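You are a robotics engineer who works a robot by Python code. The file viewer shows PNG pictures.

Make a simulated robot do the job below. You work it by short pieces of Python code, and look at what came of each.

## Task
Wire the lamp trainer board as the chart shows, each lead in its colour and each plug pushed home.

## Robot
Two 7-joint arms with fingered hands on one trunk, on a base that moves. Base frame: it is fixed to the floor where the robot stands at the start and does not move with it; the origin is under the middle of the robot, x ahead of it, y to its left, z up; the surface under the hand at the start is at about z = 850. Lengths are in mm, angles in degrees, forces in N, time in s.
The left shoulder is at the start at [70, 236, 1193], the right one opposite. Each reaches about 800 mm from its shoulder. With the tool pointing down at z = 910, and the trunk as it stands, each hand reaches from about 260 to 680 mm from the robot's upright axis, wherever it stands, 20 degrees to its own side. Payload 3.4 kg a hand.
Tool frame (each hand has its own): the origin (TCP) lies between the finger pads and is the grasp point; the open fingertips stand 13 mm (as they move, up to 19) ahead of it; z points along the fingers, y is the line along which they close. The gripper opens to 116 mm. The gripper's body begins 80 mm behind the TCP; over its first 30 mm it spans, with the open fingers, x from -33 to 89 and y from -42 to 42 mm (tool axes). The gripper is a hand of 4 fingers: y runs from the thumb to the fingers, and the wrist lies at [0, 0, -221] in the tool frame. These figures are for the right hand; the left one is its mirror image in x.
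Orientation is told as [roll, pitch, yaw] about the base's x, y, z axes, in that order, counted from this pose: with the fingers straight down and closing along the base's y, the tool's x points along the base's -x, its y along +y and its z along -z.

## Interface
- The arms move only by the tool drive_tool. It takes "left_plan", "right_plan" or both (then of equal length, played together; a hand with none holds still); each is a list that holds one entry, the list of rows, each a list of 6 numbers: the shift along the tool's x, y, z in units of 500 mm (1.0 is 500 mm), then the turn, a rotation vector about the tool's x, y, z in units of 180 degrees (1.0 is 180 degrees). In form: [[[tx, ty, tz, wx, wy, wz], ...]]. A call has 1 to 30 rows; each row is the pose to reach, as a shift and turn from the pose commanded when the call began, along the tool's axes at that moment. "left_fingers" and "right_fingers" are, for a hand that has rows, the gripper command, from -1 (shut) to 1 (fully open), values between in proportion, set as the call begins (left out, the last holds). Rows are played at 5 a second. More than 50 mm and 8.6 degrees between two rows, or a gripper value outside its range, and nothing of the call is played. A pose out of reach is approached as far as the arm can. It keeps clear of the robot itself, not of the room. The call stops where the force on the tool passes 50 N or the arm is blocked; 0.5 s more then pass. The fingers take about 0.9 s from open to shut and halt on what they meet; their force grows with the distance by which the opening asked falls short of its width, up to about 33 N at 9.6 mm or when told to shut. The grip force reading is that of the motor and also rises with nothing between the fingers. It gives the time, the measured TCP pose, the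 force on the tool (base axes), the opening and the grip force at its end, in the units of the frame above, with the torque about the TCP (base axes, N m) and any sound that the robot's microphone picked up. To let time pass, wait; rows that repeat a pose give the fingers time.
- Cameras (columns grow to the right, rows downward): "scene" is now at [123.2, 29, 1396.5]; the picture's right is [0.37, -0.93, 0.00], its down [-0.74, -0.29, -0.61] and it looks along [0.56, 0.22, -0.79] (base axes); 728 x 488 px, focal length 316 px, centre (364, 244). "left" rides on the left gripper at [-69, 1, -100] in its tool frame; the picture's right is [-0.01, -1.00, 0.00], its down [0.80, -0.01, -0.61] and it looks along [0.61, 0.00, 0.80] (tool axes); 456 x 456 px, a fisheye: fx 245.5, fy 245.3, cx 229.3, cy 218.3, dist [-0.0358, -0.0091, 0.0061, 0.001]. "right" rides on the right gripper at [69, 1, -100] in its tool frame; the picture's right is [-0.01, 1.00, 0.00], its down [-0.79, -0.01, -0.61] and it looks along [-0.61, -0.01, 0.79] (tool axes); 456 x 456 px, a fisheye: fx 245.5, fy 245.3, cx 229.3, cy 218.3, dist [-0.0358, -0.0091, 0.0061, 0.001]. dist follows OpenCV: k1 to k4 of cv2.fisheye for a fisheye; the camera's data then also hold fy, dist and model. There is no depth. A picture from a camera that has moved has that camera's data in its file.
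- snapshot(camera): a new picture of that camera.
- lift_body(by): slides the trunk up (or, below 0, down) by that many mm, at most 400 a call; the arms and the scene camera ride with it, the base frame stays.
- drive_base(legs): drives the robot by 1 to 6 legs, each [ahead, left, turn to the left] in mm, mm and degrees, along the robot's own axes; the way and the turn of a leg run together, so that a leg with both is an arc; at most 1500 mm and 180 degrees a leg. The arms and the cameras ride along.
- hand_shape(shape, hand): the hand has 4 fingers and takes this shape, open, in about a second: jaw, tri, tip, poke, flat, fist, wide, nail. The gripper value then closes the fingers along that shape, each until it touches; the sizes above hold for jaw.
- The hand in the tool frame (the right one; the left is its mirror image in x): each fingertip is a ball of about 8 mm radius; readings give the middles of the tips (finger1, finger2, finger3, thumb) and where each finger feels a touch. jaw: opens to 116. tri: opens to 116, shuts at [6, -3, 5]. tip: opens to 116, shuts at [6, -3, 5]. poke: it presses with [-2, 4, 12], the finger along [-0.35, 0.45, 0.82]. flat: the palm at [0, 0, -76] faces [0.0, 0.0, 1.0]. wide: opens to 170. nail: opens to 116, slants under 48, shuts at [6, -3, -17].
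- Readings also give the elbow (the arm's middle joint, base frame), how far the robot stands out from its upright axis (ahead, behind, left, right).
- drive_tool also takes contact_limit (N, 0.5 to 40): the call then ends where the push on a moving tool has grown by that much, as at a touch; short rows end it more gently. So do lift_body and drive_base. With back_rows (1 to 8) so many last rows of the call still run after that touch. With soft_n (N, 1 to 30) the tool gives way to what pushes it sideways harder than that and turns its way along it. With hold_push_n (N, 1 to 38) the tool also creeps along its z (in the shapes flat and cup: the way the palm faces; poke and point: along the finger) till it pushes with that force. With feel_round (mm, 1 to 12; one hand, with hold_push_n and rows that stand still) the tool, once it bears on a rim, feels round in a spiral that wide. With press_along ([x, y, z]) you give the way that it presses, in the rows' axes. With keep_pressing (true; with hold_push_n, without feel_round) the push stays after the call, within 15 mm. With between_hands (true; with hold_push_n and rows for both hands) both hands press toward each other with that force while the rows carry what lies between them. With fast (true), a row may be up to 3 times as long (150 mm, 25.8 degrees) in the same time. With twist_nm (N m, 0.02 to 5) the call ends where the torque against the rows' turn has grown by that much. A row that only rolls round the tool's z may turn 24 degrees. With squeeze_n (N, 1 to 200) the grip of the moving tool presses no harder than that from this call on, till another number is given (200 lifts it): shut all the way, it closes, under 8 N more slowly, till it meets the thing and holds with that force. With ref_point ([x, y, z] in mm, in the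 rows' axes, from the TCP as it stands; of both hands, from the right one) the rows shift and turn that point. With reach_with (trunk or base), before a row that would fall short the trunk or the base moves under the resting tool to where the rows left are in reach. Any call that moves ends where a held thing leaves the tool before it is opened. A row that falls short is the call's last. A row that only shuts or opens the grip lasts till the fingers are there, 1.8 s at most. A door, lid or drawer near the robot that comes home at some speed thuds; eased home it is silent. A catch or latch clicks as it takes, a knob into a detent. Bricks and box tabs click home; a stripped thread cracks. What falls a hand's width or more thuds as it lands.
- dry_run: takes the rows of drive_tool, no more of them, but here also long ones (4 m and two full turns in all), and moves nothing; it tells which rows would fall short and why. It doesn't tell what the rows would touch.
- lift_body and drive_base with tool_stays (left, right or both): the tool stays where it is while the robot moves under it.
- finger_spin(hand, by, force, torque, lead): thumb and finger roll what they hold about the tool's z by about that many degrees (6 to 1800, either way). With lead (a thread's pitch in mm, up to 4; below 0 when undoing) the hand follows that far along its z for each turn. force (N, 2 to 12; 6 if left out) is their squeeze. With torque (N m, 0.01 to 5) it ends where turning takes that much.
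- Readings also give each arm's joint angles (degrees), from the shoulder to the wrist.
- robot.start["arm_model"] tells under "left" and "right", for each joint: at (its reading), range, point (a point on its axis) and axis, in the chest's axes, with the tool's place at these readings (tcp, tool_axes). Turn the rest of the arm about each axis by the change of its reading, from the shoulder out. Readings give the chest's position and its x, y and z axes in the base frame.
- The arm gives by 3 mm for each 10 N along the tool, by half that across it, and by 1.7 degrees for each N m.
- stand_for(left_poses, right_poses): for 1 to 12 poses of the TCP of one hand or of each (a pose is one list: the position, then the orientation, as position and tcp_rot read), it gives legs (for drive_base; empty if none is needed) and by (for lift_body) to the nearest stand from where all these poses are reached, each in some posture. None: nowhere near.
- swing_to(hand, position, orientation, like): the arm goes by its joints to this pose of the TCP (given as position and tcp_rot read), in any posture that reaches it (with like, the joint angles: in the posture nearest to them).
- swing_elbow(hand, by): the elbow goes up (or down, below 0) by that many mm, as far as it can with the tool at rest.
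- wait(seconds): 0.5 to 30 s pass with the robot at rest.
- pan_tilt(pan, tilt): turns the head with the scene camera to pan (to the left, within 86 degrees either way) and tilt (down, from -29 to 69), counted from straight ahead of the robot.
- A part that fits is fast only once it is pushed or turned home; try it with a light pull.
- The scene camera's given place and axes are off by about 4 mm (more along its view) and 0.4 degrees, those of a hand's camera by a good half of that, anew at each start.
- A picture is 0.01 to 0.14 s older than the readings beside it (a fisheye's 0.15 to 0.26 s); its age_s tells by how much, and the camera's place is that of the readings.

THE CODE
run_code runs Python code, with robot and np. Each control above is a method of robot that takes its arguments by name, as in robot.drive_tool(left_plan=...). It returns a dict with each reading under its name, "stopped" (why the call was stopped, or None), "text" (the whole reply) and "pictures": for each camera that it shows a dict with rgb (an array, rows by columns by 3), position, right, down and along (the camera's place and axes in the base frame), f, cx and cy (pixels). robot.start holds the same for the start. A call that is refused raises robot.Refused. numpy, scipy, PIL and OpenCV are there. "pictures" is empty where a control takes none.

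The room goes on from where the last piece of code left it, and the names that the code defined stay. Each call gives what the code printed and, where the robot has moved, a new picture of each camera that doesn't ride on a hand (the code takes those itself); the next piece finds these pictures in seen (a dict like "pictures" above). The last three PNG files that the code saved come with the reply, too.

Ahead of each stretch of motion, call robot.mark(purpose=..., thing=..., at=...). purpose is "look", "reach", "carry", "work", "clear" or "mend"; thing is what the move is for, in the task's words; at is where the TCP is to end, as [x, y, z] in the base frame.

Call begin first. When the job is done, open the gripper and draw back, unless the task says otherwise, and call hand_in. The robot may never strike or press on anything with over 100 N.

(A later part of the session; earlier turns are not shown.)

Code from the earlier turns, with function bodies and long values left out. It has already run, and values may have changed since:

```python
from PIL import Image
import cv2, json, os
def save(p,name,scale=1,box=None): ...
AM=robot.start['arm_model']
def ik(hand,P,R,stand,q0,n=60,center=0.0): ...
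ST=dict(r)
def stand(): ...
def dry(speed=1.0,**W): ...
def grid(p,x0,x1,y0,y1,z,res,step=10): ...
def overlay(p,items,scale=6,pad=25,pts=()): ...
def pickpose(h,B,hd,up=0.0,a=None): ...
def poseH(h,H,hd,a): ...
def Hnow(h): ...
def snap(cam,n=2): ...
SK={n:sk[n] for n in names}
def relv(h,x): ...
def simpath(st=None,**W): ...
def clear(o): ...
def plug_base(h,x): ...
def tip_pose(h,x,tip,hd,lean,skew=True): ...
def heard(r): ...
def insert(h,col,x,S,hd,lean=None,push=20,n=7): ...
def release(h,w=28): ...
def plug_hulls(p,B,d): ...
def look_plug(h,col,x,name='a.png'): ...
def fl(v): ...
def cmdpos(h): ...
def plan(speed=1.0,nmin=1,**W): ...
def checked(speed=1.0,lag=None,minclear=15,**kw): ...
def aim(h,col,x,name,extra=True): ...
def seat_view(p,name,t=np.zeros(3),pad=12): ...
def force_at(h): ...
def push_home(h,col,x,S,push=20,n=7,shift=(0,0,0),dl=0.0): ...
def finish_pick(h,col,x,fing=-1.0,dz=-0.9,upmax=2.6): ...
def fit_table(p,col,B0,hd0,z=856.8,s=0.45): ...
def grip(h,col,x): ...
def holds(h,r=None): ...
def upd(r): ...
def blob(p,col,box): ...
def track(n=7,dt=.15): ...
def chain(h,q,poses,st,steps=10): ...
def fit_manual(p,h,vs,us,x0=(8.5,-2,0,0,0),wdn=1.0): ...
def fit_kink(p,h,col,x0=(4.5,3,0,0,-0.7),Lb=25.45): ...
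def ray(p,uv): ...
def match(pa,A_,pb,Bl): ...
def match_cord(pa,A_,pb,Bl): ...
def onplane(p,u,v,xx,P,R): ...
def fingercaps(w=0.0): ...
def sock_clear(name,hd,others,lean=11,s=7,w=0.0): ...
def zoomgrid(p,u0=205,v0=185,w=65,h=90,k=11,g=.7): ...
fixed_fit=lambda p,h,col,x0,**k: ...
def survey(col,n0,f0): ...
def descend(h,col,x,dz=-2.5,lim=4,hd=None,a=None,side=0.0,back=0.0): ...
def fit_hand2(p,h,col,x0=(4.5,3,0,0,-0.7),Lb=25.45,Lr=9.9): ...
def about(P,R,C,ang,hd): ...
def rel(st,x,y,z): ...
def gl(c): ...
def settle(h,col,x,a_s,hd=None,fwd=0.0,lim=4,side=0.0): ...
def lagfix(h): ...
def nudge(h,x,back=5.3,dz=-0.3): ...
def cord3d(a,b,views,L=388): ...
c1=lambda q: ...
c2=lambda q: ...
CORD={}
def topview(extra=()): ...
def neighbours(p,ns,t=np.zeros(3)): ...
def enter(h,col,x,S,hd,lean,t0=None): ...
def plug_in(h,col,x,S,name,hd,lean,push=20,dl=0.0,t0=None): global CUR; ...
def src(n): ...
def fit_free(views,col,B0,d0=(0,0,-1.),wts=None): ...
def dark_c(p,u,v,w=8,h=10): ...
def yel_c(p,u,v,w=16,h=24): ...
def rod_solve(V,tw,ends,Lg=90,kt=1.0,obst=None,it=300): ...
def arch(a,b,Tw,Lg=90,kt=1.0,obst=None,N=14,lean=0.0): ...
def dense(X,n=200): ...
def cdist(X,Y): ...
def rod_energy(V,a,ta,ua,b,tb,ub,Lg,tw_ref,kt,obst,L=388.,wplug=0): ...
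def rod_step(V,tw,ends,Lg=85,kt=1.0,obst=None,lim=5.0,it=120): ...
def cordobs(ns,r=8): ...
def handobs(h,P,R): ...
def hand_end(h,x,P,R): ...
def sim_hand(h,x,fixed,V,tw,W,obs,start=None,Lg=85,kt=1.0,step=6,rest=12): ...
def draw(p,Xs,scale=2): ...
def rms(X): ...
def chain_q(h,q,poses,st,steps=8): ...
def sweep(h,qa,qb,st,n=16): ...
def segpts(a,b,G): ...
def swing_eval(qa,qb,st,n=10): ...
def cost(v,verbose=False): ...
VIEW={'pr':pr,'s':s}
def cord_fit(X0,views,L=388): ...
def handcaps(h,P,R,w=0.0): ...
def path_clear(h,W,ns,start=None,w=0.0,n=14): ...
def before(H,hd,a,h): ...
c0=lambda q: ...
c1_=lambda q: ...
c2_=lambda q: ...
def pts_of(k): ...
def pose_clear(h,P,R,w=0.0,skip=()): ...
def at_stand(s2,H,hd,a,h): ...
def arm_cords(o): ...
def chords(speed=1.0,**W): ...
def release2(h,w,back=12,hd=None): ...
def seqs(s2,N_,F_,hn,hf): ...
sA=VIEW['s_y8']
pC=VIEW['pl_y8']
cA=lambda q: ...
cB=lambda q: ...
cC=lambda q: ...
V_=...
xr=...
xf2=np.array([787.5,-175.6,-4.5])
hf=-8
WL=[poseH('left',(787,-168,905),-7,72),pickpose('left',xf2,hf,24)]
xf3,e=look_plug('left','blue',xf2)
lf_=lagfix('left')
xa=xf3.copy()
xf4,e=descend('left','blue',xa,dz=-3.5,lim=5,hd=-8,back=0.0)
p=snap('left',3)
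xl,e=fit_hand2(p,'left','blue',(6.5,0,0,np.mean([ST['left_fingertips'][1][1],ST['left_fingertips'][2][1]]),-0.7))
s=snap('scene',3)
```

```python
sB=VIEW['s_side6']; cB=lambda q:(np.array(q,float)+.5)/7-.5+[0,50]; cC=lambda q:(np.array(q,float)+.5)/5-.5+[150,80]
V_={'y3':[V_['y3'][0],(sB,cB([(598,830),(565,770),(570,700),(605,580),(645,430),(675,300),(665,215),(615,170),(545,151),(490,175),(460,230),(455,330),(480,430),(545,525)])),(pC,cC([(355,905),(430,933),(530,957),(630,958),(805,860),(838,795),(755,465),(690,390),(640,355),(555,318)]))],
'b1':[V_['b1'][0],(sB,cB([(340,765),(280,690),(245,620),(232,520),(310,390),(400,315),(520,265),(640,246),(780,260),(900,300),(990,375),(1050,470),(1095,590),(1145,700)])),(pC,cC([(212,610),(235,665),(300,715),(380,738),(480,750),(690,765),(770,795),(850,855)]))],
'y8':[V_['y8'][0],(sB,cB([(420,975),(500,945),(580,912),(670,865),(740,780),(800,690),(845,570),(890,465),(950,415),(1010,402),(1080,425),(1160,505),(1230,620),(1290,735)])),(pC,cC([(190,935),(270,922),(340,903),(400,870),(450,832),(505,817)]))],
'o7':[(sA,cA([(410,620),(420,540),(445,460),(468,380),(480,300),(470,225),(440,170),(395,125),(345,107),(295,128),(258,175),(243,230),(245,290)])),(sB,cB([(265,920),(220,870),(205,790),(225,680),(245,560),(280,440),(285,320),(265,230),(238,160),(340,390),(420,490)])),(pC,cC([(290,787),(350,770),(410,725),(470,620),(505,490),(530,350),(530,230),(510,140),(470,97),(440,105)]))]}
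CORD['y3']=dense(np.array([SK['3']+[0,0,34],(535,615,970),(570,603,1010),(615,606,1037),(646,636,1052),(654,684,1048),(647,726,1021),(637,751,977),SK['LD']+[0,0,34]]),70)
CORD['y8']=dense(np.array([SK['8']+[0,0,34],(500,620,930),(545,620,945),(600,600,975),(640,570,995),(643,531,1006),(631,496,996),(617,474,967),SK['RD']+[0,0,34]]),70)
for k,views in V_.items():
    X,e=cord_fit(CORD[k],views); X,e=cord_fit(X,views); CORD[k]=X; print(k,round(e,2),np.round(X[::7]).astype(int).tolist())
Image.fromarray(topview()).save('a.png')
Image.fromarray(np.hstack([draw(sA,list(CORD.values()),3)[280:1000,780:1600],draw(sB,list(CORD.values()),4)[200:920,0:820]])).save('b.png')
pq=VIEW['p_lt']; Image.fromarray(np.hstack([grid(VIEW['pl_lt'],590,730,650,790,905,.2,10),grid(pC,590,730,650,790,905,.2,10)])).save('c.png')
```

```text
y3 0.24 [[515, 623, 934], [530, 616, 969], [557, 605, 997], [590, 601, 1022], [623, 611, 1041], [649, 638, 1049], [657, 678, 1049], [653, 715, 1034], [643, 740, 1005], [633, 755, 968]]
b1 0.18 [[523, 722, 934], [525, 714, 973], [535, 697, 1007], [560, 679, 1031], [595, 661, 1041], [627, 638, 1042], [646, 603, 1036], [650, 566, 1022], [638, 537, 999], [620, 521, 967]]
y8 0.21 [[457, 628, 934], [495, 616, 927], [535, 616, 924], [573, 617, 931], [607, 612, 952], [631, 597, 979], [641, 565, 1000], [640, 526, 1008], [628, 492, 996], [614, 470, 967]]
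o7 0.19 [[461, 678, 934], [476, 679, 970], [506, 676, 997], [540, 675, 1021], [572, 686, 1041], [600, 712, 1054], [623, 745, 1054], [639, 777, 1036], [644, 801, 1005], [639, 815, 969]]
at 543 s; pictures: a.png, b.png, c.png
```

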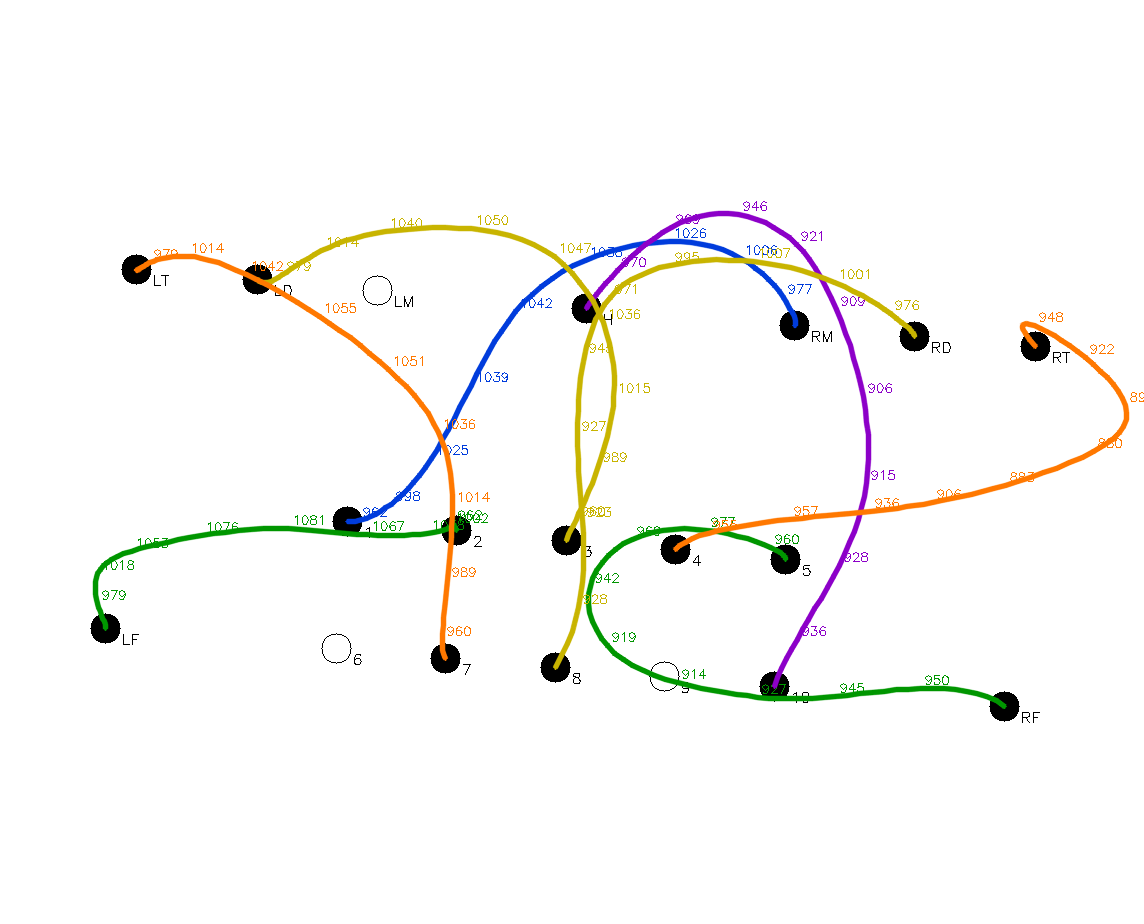

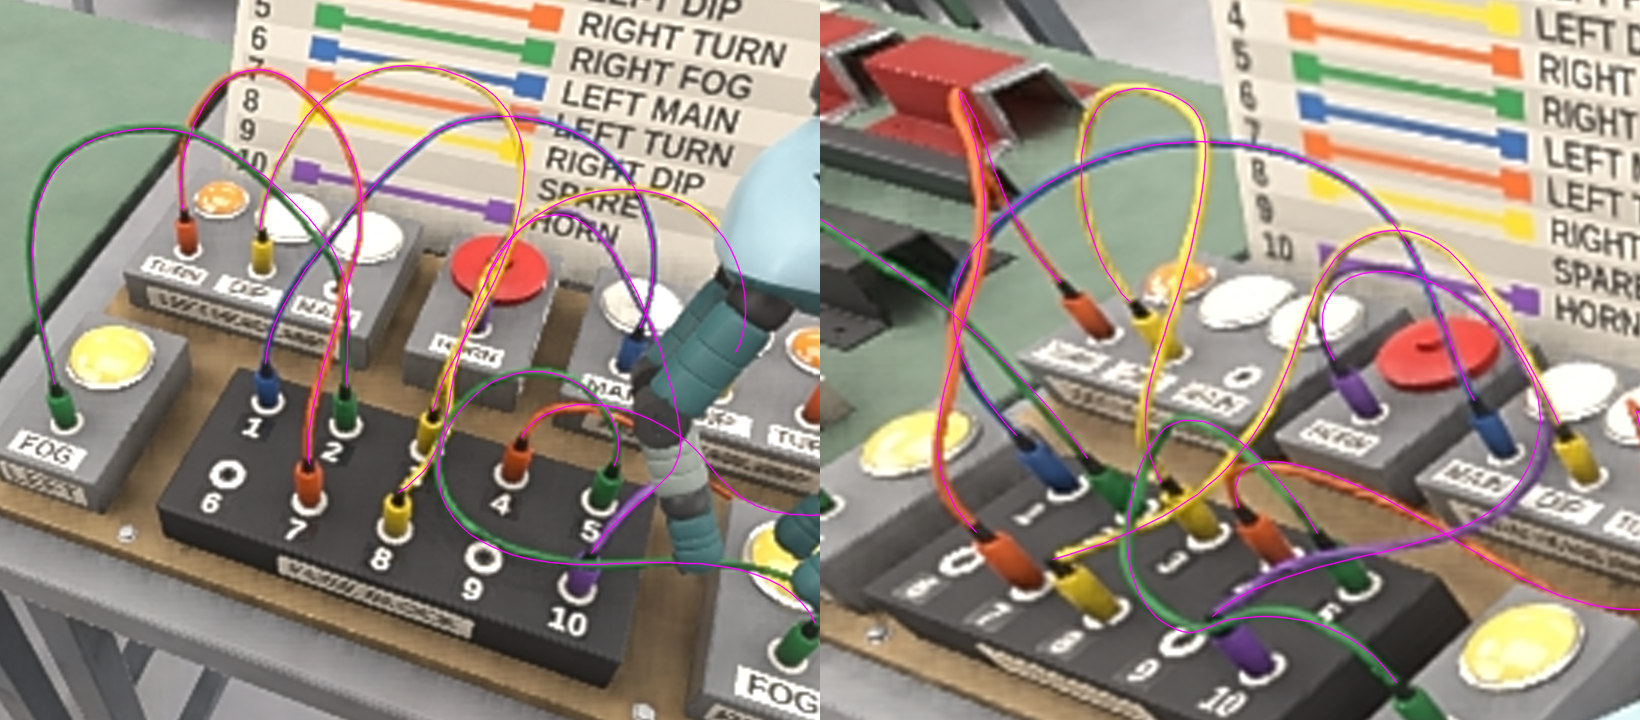

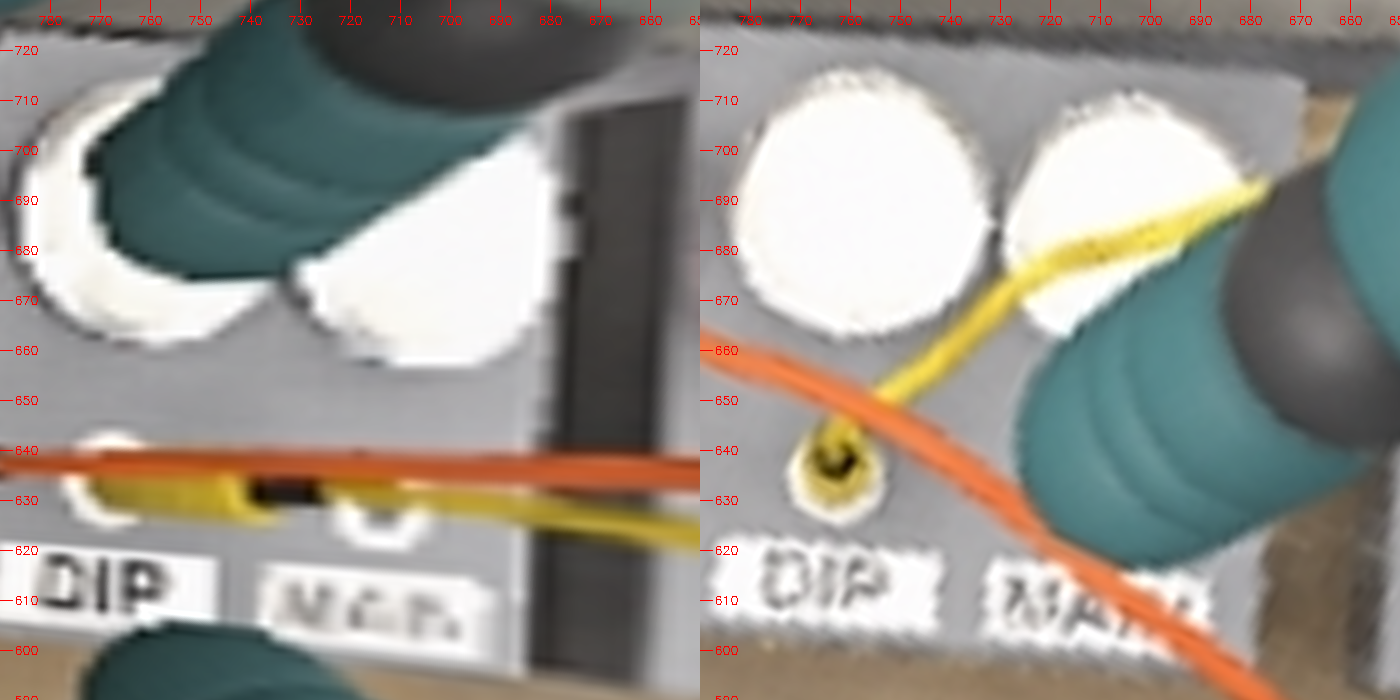

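```python
print(Hnow('left'),Hnow('right'),stand())
print(xl,xr)
```

```text
[ 796.9  -172.5   857.03] [ 434.05 -188.9   926.87] (78.2, -50.6, np.float64(-4.715107731946254), 1127.7)
[ 6.16  0.46 -5.95  0.71 -0.7 ] [ 2.88 -0.08  0.16 -0.84 -1.  ]
at 543 s; pictures: none, as the robot has not moved
```

```python
pl=snap('left'); pr=snap('right'); ps=snap('scene')
save(pl,'l.png',2); save(pr,'r.png',2); save(ps,'s.png',2)
print(ST['text'] if 'text' in ST else '')
```

```text
clock: 543.4
left_position: [797.2, -173.6, 876.4]
left_tcp_rot: [-0.7, -72.8, -7.3]
left_wrist_force: [-0.6, 0.3, 2.0]
left_mean force: [0.05, 0.12, 1.02]
left_ft_torque: [-0.02, 0.02, -0.03]
left_gripper_width: 0.0
left_grasp_force: 33.7
left_shape: tip
left_fingertips: [[-18.6, 6.6, 3.6], [19.1, 10.6, 4.6], [19.0, -11.7, 5.4], [-18.6, -2.2, 2.8]]
left_touch: [-, [19.1, 5.6, 5.5], [19.8, -7.1, 4.5], -]
left_joint angles: [83.5, -13.6, -127.9, 43.4, 20.5, -46.8, -155.8]
left_elbow: [415.2, 72.2, 1081.7]
right_position: [414.7, -188.8, 930.0]
right_tcp_rot: [0.0, -5.0, -0.3]
right_wrist_force: [0.2, 0.4, 0.0]
right_mean force: [-0.04, -0.1, -0.23]
right_ft_torque: [-0.02, -0.03, -0.03]
right_gripper_width: 0.1
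right_grasp_force: 32.8
right_shape: tip
right_fingertips: [[19.8, 6.5, 3.7], [-19.2, 10.4, 5.6], [-19.3, -11.8, 5.6], [18.1, -2.0, 2.2]]
right_touch: [-, [-18.9, 5.6, 5.5], [-17.4, -8.1, 4.9], -]
right_joint angles: [123.5, 41.2, -116.6, 133.2, 101.3, -70.5, -9.3]
right_elbow: [311.9, -466.1, 1239.9]
left joints allow a turn about the tool's z of: [20.0, -340.0]
trunk travel left (down, up): [-635.0, 305.0]
robot x, y, heading: [79.0, -49.9, -4.6]
stands out: [748.0, 263.0, 299.0, 469.0]
chest position: [83.7, -50.6, 1127.7]
chest axes: [[0.9966, -0.0822, -0.0029], [0.0822, 0.9966, 0.0009], [0.0028, -0.0012, 1.0]]
head pan, tilt: [21.6, 52.5]
at 543 s; pictures: l.png, r.png, s.png
```

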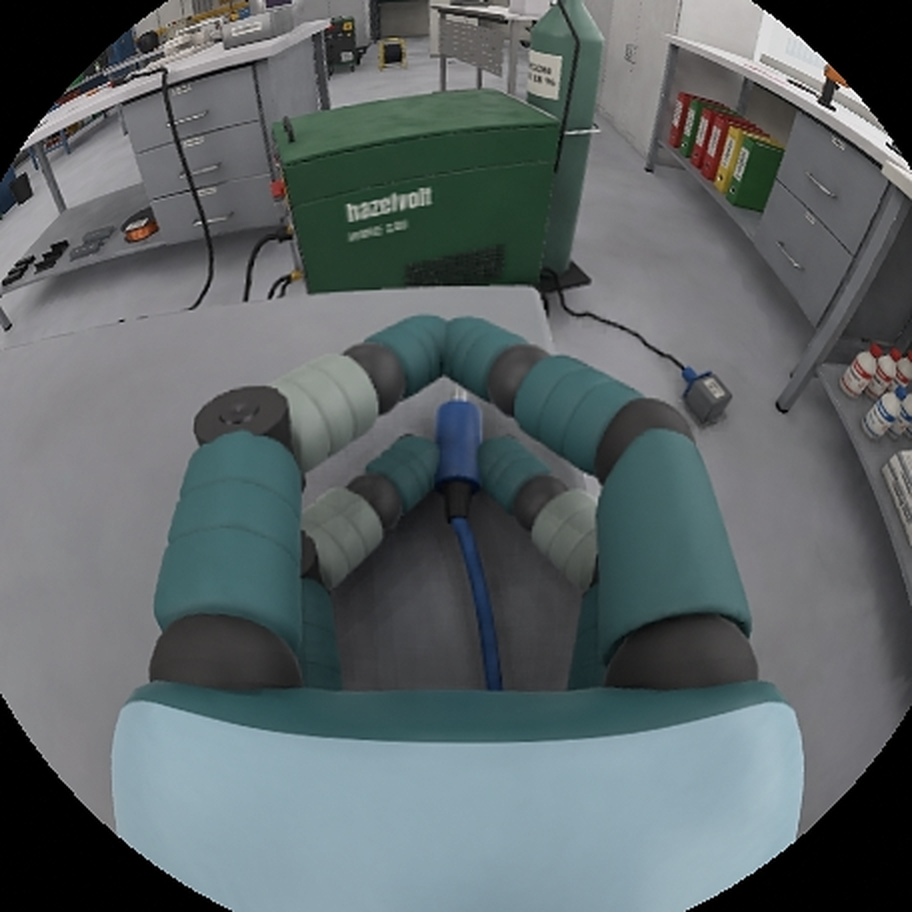

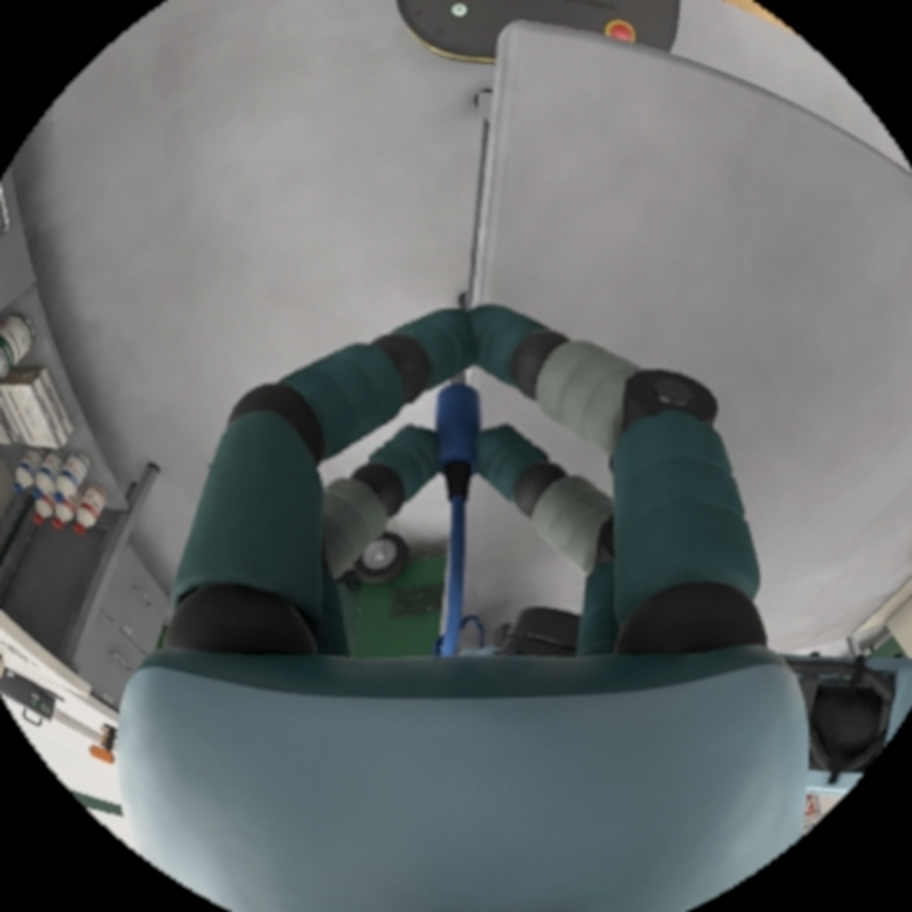

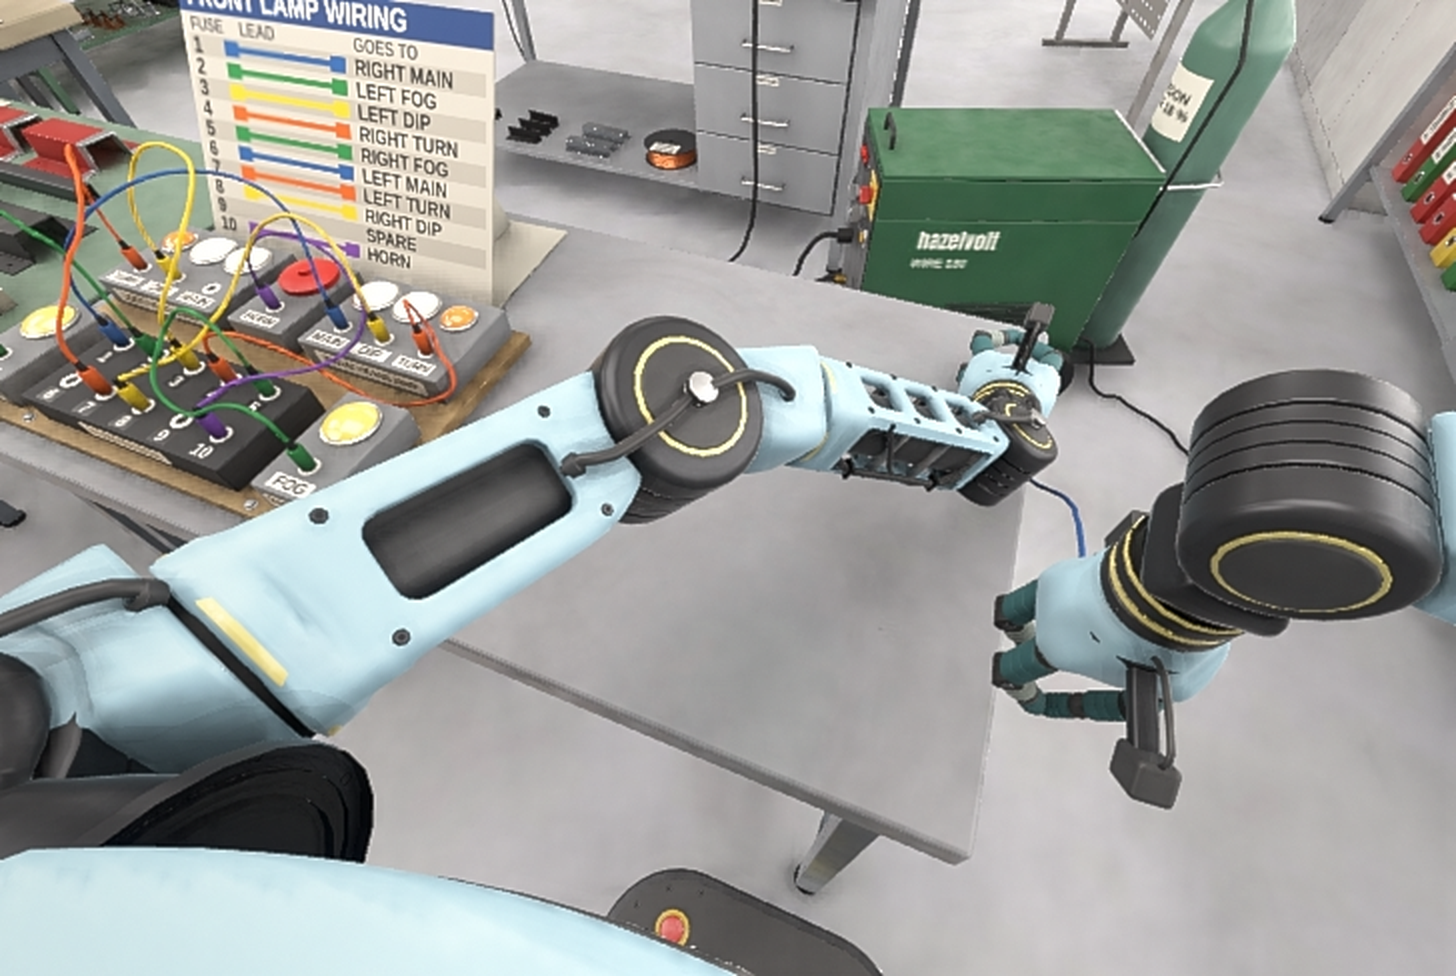

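```python
xl,e=fit_hand2(pl,'left','blue',(6.2,0,-1,-0.5,-0.7)); print(xl,e)
xr2,e=fit_hand2(pr,'right','blue',xr); print(xr2,e)
Image.fromarray(np.hstack([cv2.resize(overlay(pl,[plug_base('left',xl)],pad=25),(600,600)),cv2.resize(overlay(pr,[plug_base('right',xr2)],pad=25),(600,600))])).save('a.png')
Image.fromarray(topview()).save('t.png')
```

```text
[ 6.15  0.21 -5.77  0.68 -0.7 ] [-0.    0.01 -0.06 12.  ]
[ 3.39  0.59 -0.22 -0.74 -1.  ] [ 0.   -0.    0.01 12.  ]
at 543 s; pictures: a.png, t.png
```

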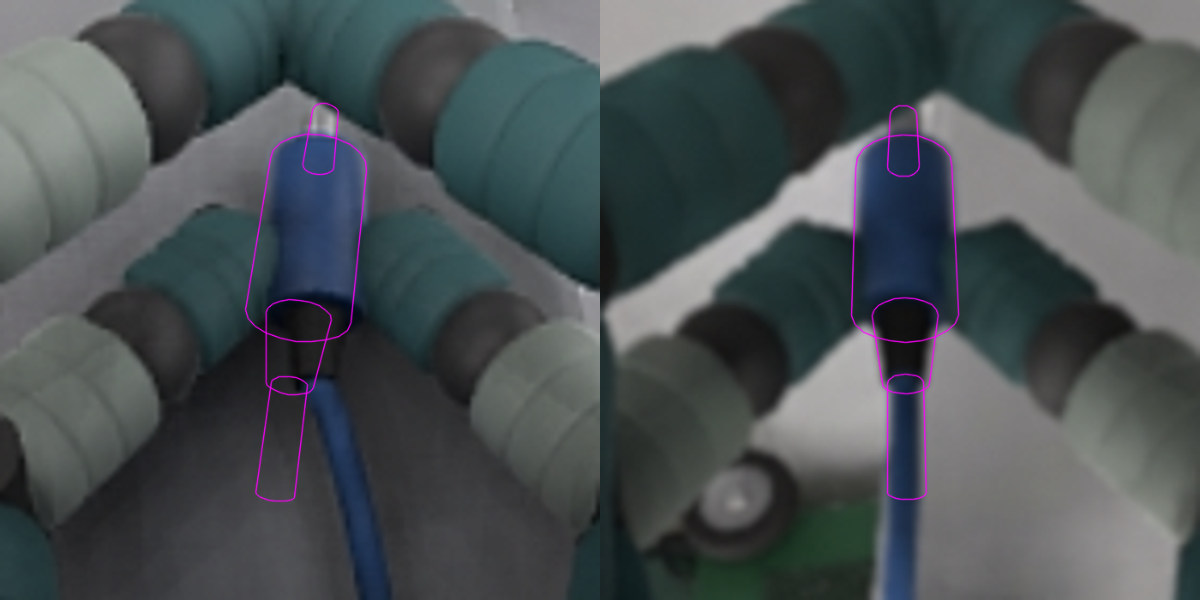

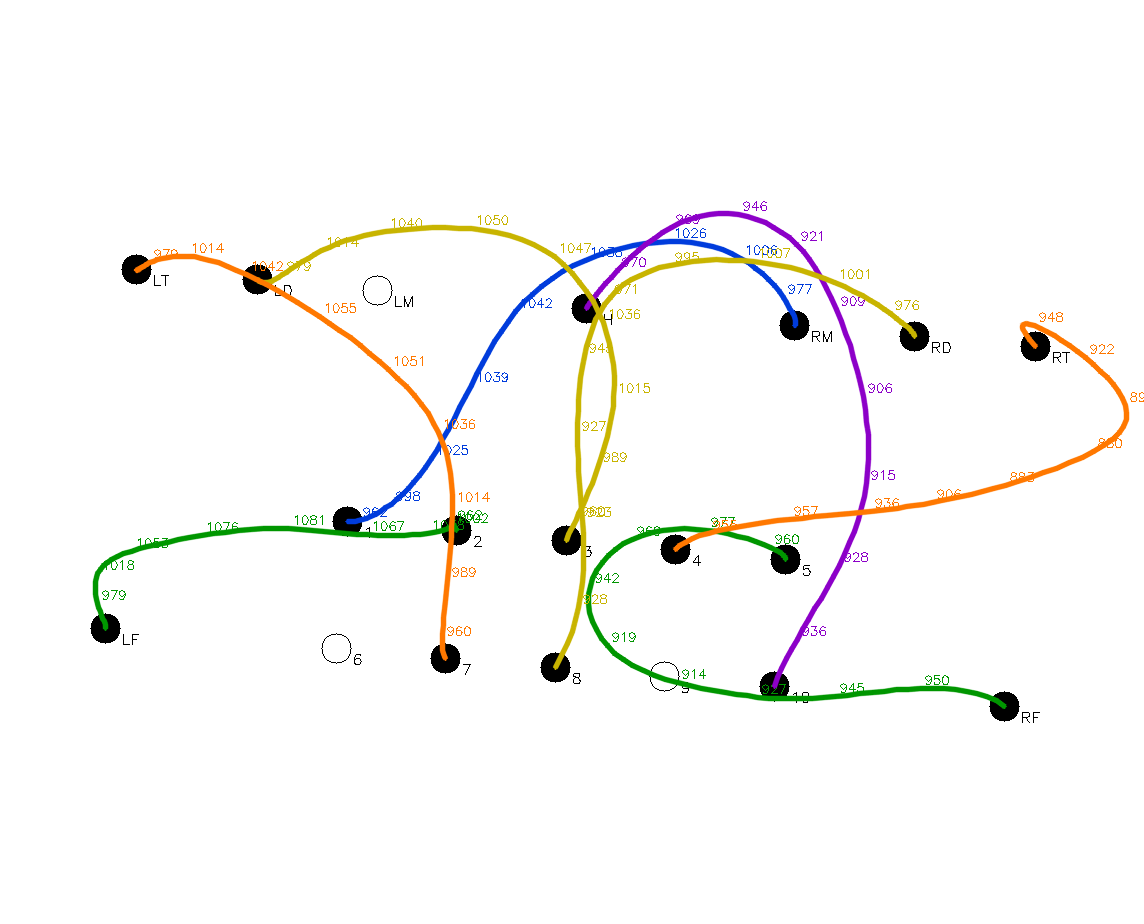

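```python
xl=np.array([6.15,0.2,-0.8,0.0,-0.7]); xr=np.array([3.1,0.3,0,-0.78,-1.0])
qr0=np.array(ST['right_joint angles'],float); ql0=np.array(ST['left_joint angles'],float)
print(np.array(AM['right']['range']).tolist()); print(np.array(AM['left']['range']).tolist())
st=stand()
# in the present stand: lifted poses
qr1=chain('right',qr0,[('up',poseH('right',(470,-230,1050),200,-8)),('t',poseH('right',(560,-230,1100),250,-12)),('t',poseH('right',(620,-200,1100),300,-14))],st)
ql1=chain('left',ql0,[('up',poseH('left',(785,-168,892),-8,70)),('t',poseH('left',(680,-80,1000),25,45)),('t',poseH('left',(560,-20,1080),75,10)),('t',poseH('left',(450,-60,1100),125,-14))],st)
```

```text
[[-66.0, 170.0], [-23.0, 147.0], [-147.0, 147.0], [2.0, 144.0], [-164.0, 164.0], [-115.0, 115.0], [-172.0, 172.0]]
[[-66.0, 170.0], [-23.0, 147.0], [-147.0, 147.0], [2.0, 144.0], [-164.0, 164.0], [-115.0, 115.0], [-172.0, 172.0]]
  up       err 0.0 (max 0.0) margin 21 (min 11) [117.  54. -90. 123. 109. -94. -44.] elbow [ 279. -509. 1210.]
  t        err 0.0 (max 0.0) margin 17 (min 17) [ 112.   43.  -86.   90.  112.  -98. -113.] elbow [ 318. -476. 1212.]
  t        err 13.2 (max 13.2) margin 0 (min 0) [  98.   17.  -64.   52.   93. -115. -172.] elbow [ 390. -370. 1179.]
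  up       err 0.0 (max 0.0) margin 8 (min 8) [  89.   -7. -120.   55.   23.  -51. -164.] elbow [ 432.   98. 1108.]
  t        err 0.0 (max 0.0) margin 4 (min 4) [ 112.    1. -110.   74.   72.  -86. -168.] elbow [ 425.  134. 1220.]
  t        err 0.0 (max 0.0) margin 11 (min 7) [ 120.   20.  -98.   81.  111. -104. -130.] elbow [ 408.  223. 1258.]
  t        err 0.0 (max 0.0) margin 27 (min 12) [122.  36. -85. 117. 116. -87. -56.] elbow [ 382.  298. 1256.]
at 543 s; pictures: none, as the robot has not moved
```

```python
import itertools,time
def best_ik(h,P,R,s2,seeds):
    out=[]
    for q0 in seeds:
        q,e,m,el=ik(h,P,R,s2,q0,n=50,center=.08); out.append((round(e,1),round(m),np.round(q).astype(int).tolist()))
    return out
seedsR=[[98,17,-64,52,93,-100,-150],[98,17,-64,52,93,-100,150]]
t0_=time.time()
for hd in (270,285,300):
  P,R=tip_pose('right',xr,SK['LM']-[0,0,10],hd,14)
  for s2 in [(170,800,-5,1128),(170,700,-5,1128),(150,700,20,1128),(150,620,20,1128),(120,560,35,1128),(170,800,-5,1250),(170,800,-5,1050),(150,700,20,1200)]:
    print(hd,s2,best_ik('right',P,R,s2,seedsR))
print(time.time()-t0_)
```

```text
270 (170, 800, -5, 1128) [(np.float64(0.0), 30, [82, 37, -79, 101, 92, -85, -122]), (np.float64(104.4), 0, [126, 28, -147, 95, 164, -46, 166])]
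270 (170, 700, -5, 1128) [(np.float64(0.0), 32, [84, 19, -82, 92, 90, -83, -113]), (np.float64(135.4), 0, [129, 21, -147, 106, 164, -26, 167])]
270 (150, 700, 20, 1128) [(np.float64(0.0), 28, [77, 59, -74, 116, 89, -84, -104]), (np.float64(164.0), 0, [117, 54, -147, 95, 164, -44, 160])]
270 (150, 620, 20, 1128) [(np.float64(0.0), 32, [81, 43, -79, 106, 87, -83, -97]), (np.float64(180.2), 0, [117, 38, -147, 89, 164, -44, 160])]
270 (120, 560, 35, 1128) [(np.float64(0.0), 32, [79, 55, -75, 108, 86, -83, -93]), (np.float64(183.9), 0, [114, 53, -147, 89, 164, -41, 162])]
270 (170, 800, -5, 1250) [(np.float64(0.0), 40, [68, 35, -82, 96, 80, -75, -126]), (np.float64(88.9), 0, [108, 27, -147, 92, 164, -30, 163])]
270 (170, 800, -5, 1050) [(np.float64(0.0), 24, [92, 36, -78, 98, 101, -91, -121]), (np.float64(125.2), 0, [136, 28, -147, 94, 164, -55, 163])]
270 (150, 700, 20, 1200) [(np.float64(0.0), 29, [67, 58, -75, 115, 81, -77, -105]), (np.float64(124.8), 0, [110, 52, -147, 98, 164, -33, 169])]
285 (170, 800, -5, 1128) [(np.float64(0.0), 27, [82, 34, -79, 95, 95, -88, -139]), (np.float64(48.7), 0, [128, 16, -147, 88, 164, -55, 172])]
285 (170, 700, -5, 1128) [(np.float64(0.0), 29, [84, 17, -82, 86, 94, -86, -132]), (np.float64(102.9), 0, [121, 11, -140, 85, 164, -49, 163])]
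285 (150, 700, 20, 1128) [(np.float64(0.0), 29, [77, 57, -74, 111, 93, -86, -121]), (np.float64(116.5), 0, [123, 44, -147, 90, 160, -57, 167])]
285 (150, 620, 20, 1128) [(np.float64(0.0), 30, [81, 41, -78, 102, 91, -85, -115]), (np.float64(118.9), 0, [121, 29, -147, 86, 164, -53, 168])]
285 (120, 560, 35, 1128) [(np.float64(0.0), 30, [79, 53, -75, 103, 90, -85, -112]), (np.float64(130.0), 0, [118, 44, -147, 83, 164, -54, 170])]
285 (170, 800, -5, 1250) [(np.float64(0.0), 28, [69, 33, -83, 91, 84, -78, -144]), (np.float64(45.7), 0, [110, 15, -147, 83, 160, -44, 170])]
285 (170, 800, -5, 1050) [(np.float64(0.0), 21, [92, 33, -78, 93, 103, -94, -138]), (np.float64(82.1), 0, [137, 19, -147, 89, 164, -62, 163])]
285 (150, 700, 20, 1200) [(np.float64(0.0), 34, [68, 56, -75, 110, 85, -79, -123]), (np.float64(104.8), 0, [113, 45, -147, 91, 159, -45, 166])]
300 (170, 800, -5, 1128) [(np.float64(0.0), 16, [83, 31, -80, 90, 97, -91, -156]), (np.float64(10.6), 0, [130, 10, -147, 88, 161, -57, 172])]
300 (170, 700, -5, 1128) [(np.float64(0.0), 23, [85, 14, -82, 80, 96, -89, -149]), (np.float64(33.9), 0, [124, -1, -141, 77, 164, -58, 172])]
300 (150, 700, 20, 1128) [(np.float64(0.0), 27, [78, 54, -74, 107, 95, -88, -138]), (np.float64(89.5), 0, [124, 38, -147, 88, 157, -62, 163])]
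300 (150, 620, 20, 1128) [(np.float64(0.0), 28, [82, 39, -78, 96, 94, -87, -133]), (np.float64(89.7), 0, [122, 24, -147, 83, 164, -57, 164])]
300 (120, 560, 35, 1128) [(np.float64(0.0), 28, [79, 51, -75, 98, 93, -87, -129]), (np.float64(103.0), 0, [120, 38, -147, 78, 162, -61, 166])]
300 (170, 800, -5, 1250) [(np.float64(0.0), 11, [71, 29, -84, 85, 87, -81, -161]), (np.float64(11.5), 0, [112, 9, -147, 82, 153, -46, 172])]
300 (170, 800, -5, 1050) [(np.float64(0.0), 17, [92, 29, -78, 87, 104, -98, -155]), (np.float64(11.5), 0, [139, 11, -146, 86, 164, -66, 171])]
300 (150, 700, 20, 1200) [(np.float64(0.0), 31, [69, 53, -76, 105, 88, -81, -141]), (np.float64(81.4), 0, [115, 39, -147, 88, 155, -52, 162])]
0.607769250869751
at 543 s; pictures: none, as the robot has not moved
```

```python
RP=[poseH('right',(713,705,1130),300,-14),poseH('right',(713,705,965),300,-14),poseH('right',(630,708,950),300,-14),tip_pose('right',xr,SK['LM']-[0,0,10],300,14)]
LP=[poseH('left',(510,760,1150),125,-14),poseH('left',(465,730,1050),125,-14),tip_pose('left',xl,SK['6']-[0,0,10],125,14)]
res=[]
for x_,y_,h_,z_ in itertools.product((100,130,160),(540,600,660,720),(-5,5,15,25),(1100,1170,1240)):
    s2=(x_,y_,h_,z_)
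    q,e,m,el=ik('right',*RP[-1],s2,[82,39,-78,96,94,-87,-133],n=40,center=.08)
    if e>0.5 or m<3: continue
    q2,em,mm,_=chain_q('right',q,RP[-2::-1],s2,steps=3)
    if em>0.5: continue
    ql,e,ml,el=ik('left',*LP[-1],s2,[110,36,-85,117,116,-87,-56],n=40,center=.08)
    if e>0.5: continue
    ql2,em,mm2,_=chain_q('left',ql,LP[-2::-1],s2,steps=3)
    if em>0.5: continue
    res.append((round(min(m,mm,ml,mm2)),s2,round(m),round(mm),round(ml),round(mm2),np.round(q).astype(int).tolist(),np.round(ql).astype(int).tolist()))
for r_ in sorted(res,key=lambda a:-a[0])[:25]: print(r_)
```

```text
(17, (130, 540, 25, 1240), 36, 17, 26, 21, [73, 29, -84, 80, 86, -75, -136], [79, 40, -99, 118, 76, -66, -90])
(16, (130, 600, 25, 1240), 35, 16, 27, 22, [71, 41, -83, 91, 86, -75, -137], [80, 30, -101, 117, 73, -66, -80])
(16, (160, 660, 25, 1240), 37, 16, 24, 19, [68, 55, -83, 106, 85, -74, -135], [82, 20, -104, 120, 69, -66, -65])
(15, (130, 660, 25, 1240), 32, 15, 30, 25, [69, 52, -82, 99, 87, -75, -140], [81, 18, -102, 114, 72, -66, -71])
(15, (160, 600, 25, 1240), 41, 18, 20, 15, [71, 43, -84, 98, 84, -74, -131], [80, 33, -102, 124, 70, -67, -75])
(14, (160, 540, 25, 1240), 40, 18, 19, 14, [72, 31, -85, 87, 84, -75, -130], [78, 45, -100, 125, 73, -66, -87])
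(14, (160, 720, 15, 1240), 28, 14, 22, 17, [70, 49, -83, 102, 87, -76, -144], [83, 17, -106, 122, 66, -67, -49])
(14, (160, 720, 25, 1240), 31, 14, 30, 25, [66, 66, -81, 112, 87, -72, -141], [83, 7, -105, 114, 70, -66, -58])
(13, (130, 720, 25, 1240), 26, 13, 29, 29, [67, 63, -80, 105, 89, -74, -146], [82, 6, -103, 108, 72, -66, -64])
(12, (100, 600, 25, 1240), 29, 12, 34, 27, [72, 38, -82, 83, 87, -76, -143], [80, 26, -99, 110, 76, -66, -84])
(12, (160, 540, 25, 1170), 34, 12, 15, 14, [80, 32, -83, 91, 90, -81, -127], [87, 46, -95, 129, 84, -72, -87])
(11, (100, 660, 25, 1240), 26, 11, 37, 28, [70, 50, -81, 91, 88, -76, -146], [81, 15, -101, 107, 75, -66, -76])
(11, (130, 540, 25, 1170), 33, 11, 22, 20, [80, 30, -82, 83, 91, -82, -133], [87, 42, -94, 122, 86, -72, -90])
(11, (130, 660, 15, 1240), 27, 11, 21, 16, [72, 35, -84, 87, 87, -77, -145], [81, 30, -103, 123, 68, -67, -63])
(11, (160, 600, 25, 1170), 34, 11, 16, 15, [78, 44, -82, 101, 91, -81, -129], [89, 34, -97, 128, 82, -71, -75])
(10, (130, 600, 15, 1240), 29, 10, 17, 12, [73, 23, -84, 77, 87, -77, -143], [79, 43, -101, 127, 69, -67, -73])
(10, (130, 600, 25, 1170), 33, 10, 23, 22, [79, 42, -81, 94, 92, -82, -134], [89, 31, -96, 121, 84, -71, -79])
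(10, (160, 660, 15, 1170), 33, 10, 11, 10, [79, 39, -82, 98, 92, -82, -137], [91, 32, -99, 133, 78, -71, -58])
(10, (160, 660, 15, 1240), 32, 16, 15, 10, [72, 38, -85, 95, 86, -76, -140], [81, 31, -105, 129, 65, -68, -58])
(10, (160, 660, 25, 1170), 34, 10, 20, 19, [76, 56, -80, 110, 92, -81, -133], [91, 21, -98, 124, 82, -70, -65])
(9, (100, 540, 25, 1240), 30, 9, 33, 25, [73, 26, -82, 71, 87, -76, -142], [79, 36, -98, 111, 78, -66, -94])
(9, (100, 600, 25, 1170), 32, 9, 30, 22, [79, 40, -81, 86, 92, -83, -140], [88, 27, -95, 114, 86, -71, -83])
(9, (130, 660, 15, 1170), 30, 9, 17, 17, [79, 36, -82, 90, 93, -83, -142], [91, 31, -98, 127, 80, -71, -63])
(9, (130, 660, 25, 1170), 33, 9, 27, 24, [77, 54, -79, 102, 93, -82, -138], [91, 19, -97, 117, 83, -70, -70])
(9, (130, 720, 15, 1240), 23, 9, 27, 23, [71, 46, -83, 94, 88, -77, -149], [83, 17, -104, 117, 69, -67, -55])
at 543 s; pictures: none, as the robot has not moved
```

```python
RP=[poseH('right',(713,705,1190),300,-14),poseH('right',(713,705,965),300,-14),poseH('right',(630,708,950),300,-14),tip_pose('right',xr,SK['LM']-[0,0,10],300,14)]
LP=[poseH('left',(480,770,1200),125,-14),poseH('left',(510,760,1160),125,-14),poseH('left',(465,730,1050),125,-14),tip_pose('left',xl,SK['6']-[0,0,10],125,14)]
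res=[]
for x_,y_,h_,z_ in itertools.product((100,120),(560,600,640,680),(15,20,25),(1260,1300,1340,1380)):
    s2=(x_,y_,h_,z_)
    q,e,m,el=ik('right',*RP[-1],s2,[72,39,-82,86,86,-77,-138],n=40,center=.08)
    if e>0.5 or m<3: continue
    q2,em,mm,_=chain_q('right',q,RP[-2::-1],s2,steps=3)
    if em>0.5: continue
    ql,e,ml,el=ik('left',*LP[-1],s2,[80,30,-100,117,73,-67,-80],n=40,center=.08)
    if e>0.5: continue
    ql2,em,mm2,_=chain_q('left',ql,LP[-2::-1],s2,steps=3)
    if em>0.5: continue
    res.append((round(min(m,mm,ml,mm2)),s2,round(m),round(mm),round(ml),round(mm2),np.round(q).astype(int).tolist(),np.round(q2).astype(int).tolist(),np.round(ql).astype(int).tolist()))
for r_ in sorted(res,key=lambda a:-a[0])[:30]: print(r_)
```

```text
(14, (120, 600, 25, 1300), 30, 14, 35, 25, [65, 37, -84, 83, 83, -70, -142], [94, 30, -76, 61, 98, -100, -152], [68, 28, -98, 109, 64, -65, -84])
(13, (120, 560, 25, 1300), 30, 13, 34, 24, [66, 29, -84, 75, 82, -70, -142], [94, 21, -76, 51, 96, -99, -153], [68, 34, -98, 110, 67, -64, -90])
(13, (120, 640, 25, 1300), 28, 13, 37, 27, [64, 45, -83, 89, 83, -69, -144], [93, 38, -75, 68, 99, -100, -152], [67, 21, -99, 107, 63, -67, -79])
(12, (120, 560, 25, 1260), 33, 12, 30, 23, [70, 31, -83, 79, 84, -74, -139], [99, 18, -76, 46, 98, -103, -154], [73, 35, -96, 114, 71, -67, -89])
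(12, (120, 600, 20, 1260), 29, 12, 26, 19, [70, 30, -83, 80, 85, -75, -143], [100, 16, -76, 44, 98, -103, -158], [72, 35, -97, 118, 67, -68, -79])
(12, (120, 600, 25, 1260), 32, 12, 31, 24, [69, 39, -83, 87, 85, -74, -140], [99, 28, -76, 56, 100, -103, -152], [73, 29, -97, 113, 69, -68, -83])
(11, (100, 600, 25, 1260), 28, 11, 36, 24, [69, 37, -82, 81, 86, -75, -144], [99, 23, -76, 46, 98, -104, -158], [73, 26, -96, 108, 71, -68, -86])
(11, (120, 600, 25, 1340), 27, 11, 40, 26, [61, 35, -84, 77, 81, -66, -145], [89, 32, -75, 64, 95, -96, -152], [63, 26, -100, 104, 60, -62, -86])
(11, (120, 640, 20, 1260), 28, 11, 28, 21, [69, 38, -83, 86, 85, -75, -144], [99, 25, -77, 54, 100, -104, -157], [73, 28, -98, 116, 66, -69, -73])
(11, (120, 640, 25, 1260), 30, 11, 33, 26, [67, 47, -82, 93, 85, -73, -142], [98, 36, -76, 64, 101, -104, -152], [73, 21, -98, 111, 68, -69, -77])
(11, (120, 680, 25, 1300), 26, 11, 36, 29, [62, 52, -82, 93, 84, -69, -146], [92, 45, -74, 73, 99, -101, -153], [67, 13, -100, 104, 61, -68, -75])
(10, (100, 560, 25, 1260), 29, 10, 35, 23, [70, 29, -82, 74, 85, -75, -143], [101, 12, -76, 32, 95, -104, -162], [73, 33, -95, 109, 73, -67, -92])
(10, (100, 640, 25, 1260), 27, 10, 38, 25, [68, 45, -81, 87, 86, -74, -145], [99, 32, -76, 55, 99, -105, -158], [73, 19, -97, 106, 70, -69, -80])
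(10, (120, 640, 25, 1340), 26, 10, 42, 28, [60, 42, -84, 83, 81, -65, -146], [88, 39, -74, 71, 96, -97, -152], [62, 20, -100, 102, 58, -64, -81])
(10, (120, 680, 20, 1260), 25, 10, 31, 25, [68, 46, -82, 91, 86, -74, -147], [99, 33, -76, 61, 101, -105, -157], [72, 20, -98, 113, 65, -70, -69])
(10, (120, 680, 25, 1260), 28, 10, 36, 27, [66, 54, -81, 97, 86, -73, -144], [98, 43, -75, 70, 102, -105, -154], [72, 14, -98, 108, 67, -70, -73])
(9, (100, 640, 25, 1300), 24, 9, 41, 28, [64, 43, -82, 83, 84, -70, -148], [94, 34, -75, 60, 97, -101, -157], [68, 18, -98, 102, 65, -66, -82])
(9, (100, 680, 25, 1260), 24, 9, 35, 26, [66, 52, -80, 92, 87, -74, -148], [98, 39, -75, 62, 100, -106, -158], [73, 12, -97, 103, 68, -70, -76])
(9, (120, 560, 20, 1260), 29, 9, 25, 18, [71, 22, -83, 72, 85, -75, -143], [101, 4, -75, 27, 95, -103, -163], [72, 43, -96, 119, 70, -67, -86])
(9, (120, 560, 25, 1340), 27, 9, 39, 25, [62, 27, -84, 69, 81, -67, -145], [90, 23, -75, 55, 94, -96, -152], [63, 32, -99, 105, 63, -61, -92])
(9, (120, 600, 20, 1300), 27, 9, 30, 20, [66, 28, -84, 75, 83, -71, -145], [95, 19, -76, 50, 97, -100, -156], [67, 34, -98, 114, 62, -65, -81])
(9, (120, 640, 20, 1300), 26, 9, 32, 22, [65, 36, -84, 82, 83, -71, -146], [94, 28, -76, 59, 98, -100, -156], [67, 27, -99, 112, 61, -67, -75])
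(9, (120, 680, 25, 1340), 23, 9, 36, 30, [59, 49, -84, 88, 82, -64, -149], [87, 46, -73, 76, 97, -98, -154], [61, 13, -101, 99, 57, -65, -77])
(8, (100, 600, 25, 1300), 26, 8, 40, 27, [65, 35, -83, 77, 84, -71, -146], [94, 26, -75, 52, 96, -100, -157], [68, 25, -98, 104, 67, -65, -87])
(8, (120, 680, 20, 1300), 23, 8, 35, 25, [64, 43, -83, 87, 84, -70, -149], [93, 35, -75, 65, 99, -101, -157], [67, 19, -100, 109, 60, -68, -70])
(7, (100, 640, 20, 1260), 24, 7, 33, 25, [70, 36, -82, 80, 86, -75, -148], [100, 20, -76, 43, 98, -105, -163], [73, 26, -97, 111, 68, -69, -76])
(7, (100, 680, 25, 1300), 22, 7, 34, 28, [63, 50, -82, 88, 85, -70, -150], [93, 42, -74, 66, 98, -102, -158], [67, 11, -99, 99, 63, -67, -78])
(7, (120, 640, 15, 1260), 25, 7, 23, 17, [70, 29, -84, 79, 86, -76, -147], [100, 13, -76, 41, 98, -104, -163], [72, 34, -98, 121, 64, -69, -70])
(7, (120, 640, 25, 1380), 23, 7, 41, 28, [57, 39, -85, 77, 81, -61, -149], [83, 40, -74, 72, 94, -93, -153], [57, 18, -101, 96, 55, -60, -84])
(7, (120, 680, 15, 1260), 23, 7, 27, 20, [69, 37, -83, 85, 86, -76, -149], [99, 22, -77, 50, 100, -105, -162], [72, 26, -98, 117, 63, -70, -65])
at 543 s; pictures: none, as the robot has not moved
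```

```python
st=stand(); S2=(120,630,25,1280)
CR=at_stand(S2,(685,690,1195),285,-14,'right'); CL=at_stand(S2,(450,780,1205),125,-14,'left')
print(CR[0],CL[0])
Hl=Hnow('left'); Hr=Hnow('right')
WL=[poseH('left',Hl+[-12,4,35],-8,70),poseH('left',(700,-70,975),24,46),poseH('left',(570,-20,1035),62,14),CL]
WR=[poseH('right',Hr+[12,-20,40],184,-6),poseH('right',(465,-265,1010),205,-10),poseH('right',(520,-300,1035),230,-12),CR]
o=simpath(left=WL,right=WR); clear(o); chords(left=WL,right=WR); dry(left=WL,right=WR);
```

```text
[ 593.67 -297.51 1042.76] [ 437.35  -64.39 1052.76]
left max err 0.0 min margin 3 end q [113.  34. -86. 117. 114. -82. -85.] elbow [ 402.  289. 1225.]
right max err 0.0 min margin 11 end q [ 104.   46.  -87.   83.  108.  -94. -131.] elbow [ 319. -487. 1180.]
clearance [ 70.  64.  62.  68.  81.  95. 110. 127. 146. 167. 186. 197. 199. 199. 195. 190. 186. 185. 186.]
chord [358. 320. 308. 303. 296. 292. 282. 264. 252. 252.]
19 every row is in reach
left fingertips at the last pose, as now bent (base frame): [[426.0, -47.0, 1044.0], [425.0, -85.0, 1052.0], [448.0, -83.0, 1052.0], [435.0, -47.0, 1045.0]]
right fingertips at the last pose, as now bent (base frame): [[582.0, -312.0, 1034.0], [589.0, -276.0, 1043.0], [610.0, -281.0, 1043.0], [591.0, -314.0, 1036.0]]
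at 543 s; pictures: scene
```

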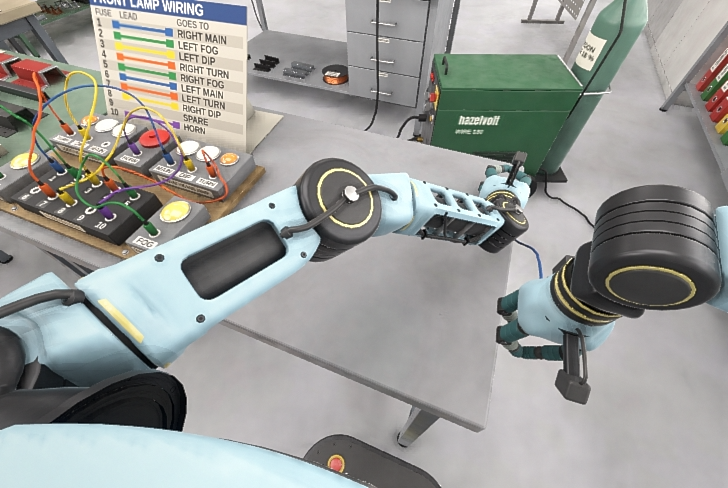

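```python
robot.mark(purpose="carry", thing="second blue lead", at=fl(CL[0]))
r=checked(left=WL,right=WR)
holds('left'); holds('right')
pl=snap('left'); pr=snap('right')
xl2,e=fit_hand2(pl,'left','blue',xl); print(xl2,e)
xr2,e=fit_hand2(pr,'right','blue',xr); print(xr2,e)
Image.fromarray(np.hstack([cv2.resize(pl['rgb'],(800,800)),cv2.resize(pr['rgb'],(800,800))])).save('h.png')
Image.fromarray(np.hstack([cv2.resize(overlay(pl,[plug_base('left',xl2)],pad=25),(600,600)),cv2.resize(overlay(pr,[plug_base('right',xr2)],pad=25),(600,600))])).save('a.png')
```

```text
left [433.8, -61.9, 1052.9] [-0.2, 13.8, 94.9] F [0.0, -1.1, 0.7] w 0.0 g 33.0 q [110.0, 34.0, -82.0, 118.0, 112.0, -85.0, -84.0]
right [595.4, -297.9, 1040.2] [0.2, -14.0, 75.1] F [0.0, 0.3, 0.1] w 0.1 g 33.1 q [117.0, 45.0, -106.0, 83.0, 118.0, -86.0, -134.0]
t 547.9 stopped None chest [83.0, -50.6, 1127.0] ['left_touch: [-, [19.2, 5.9, 4.9], [19.0, -8.3, 4.5], -]', 'right_touch: [-, [-18.9, 5.6, 5.1], [-18.7, -7.5, 4.7], -]', "left joints allow a turn about the tool's z of: [90.0, -290.0]", "right joints allow a turn about the tool's z of: [320.0, -40.0]"]
left holds: half gap 7.1, offset 0.1
right holds: half gap 6.5, offset -0.2
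[ 6.48  0.77 -0.65 -1.12 -0.7 ] [-0.01  0.08 -0.47 12.  ]
[ 3.39  1.58  0.22 -0.81 -1.  ] [ 0.    0.   -0.03 12.  ]
at 548 s; pictures: scene, h.png, a.png
```

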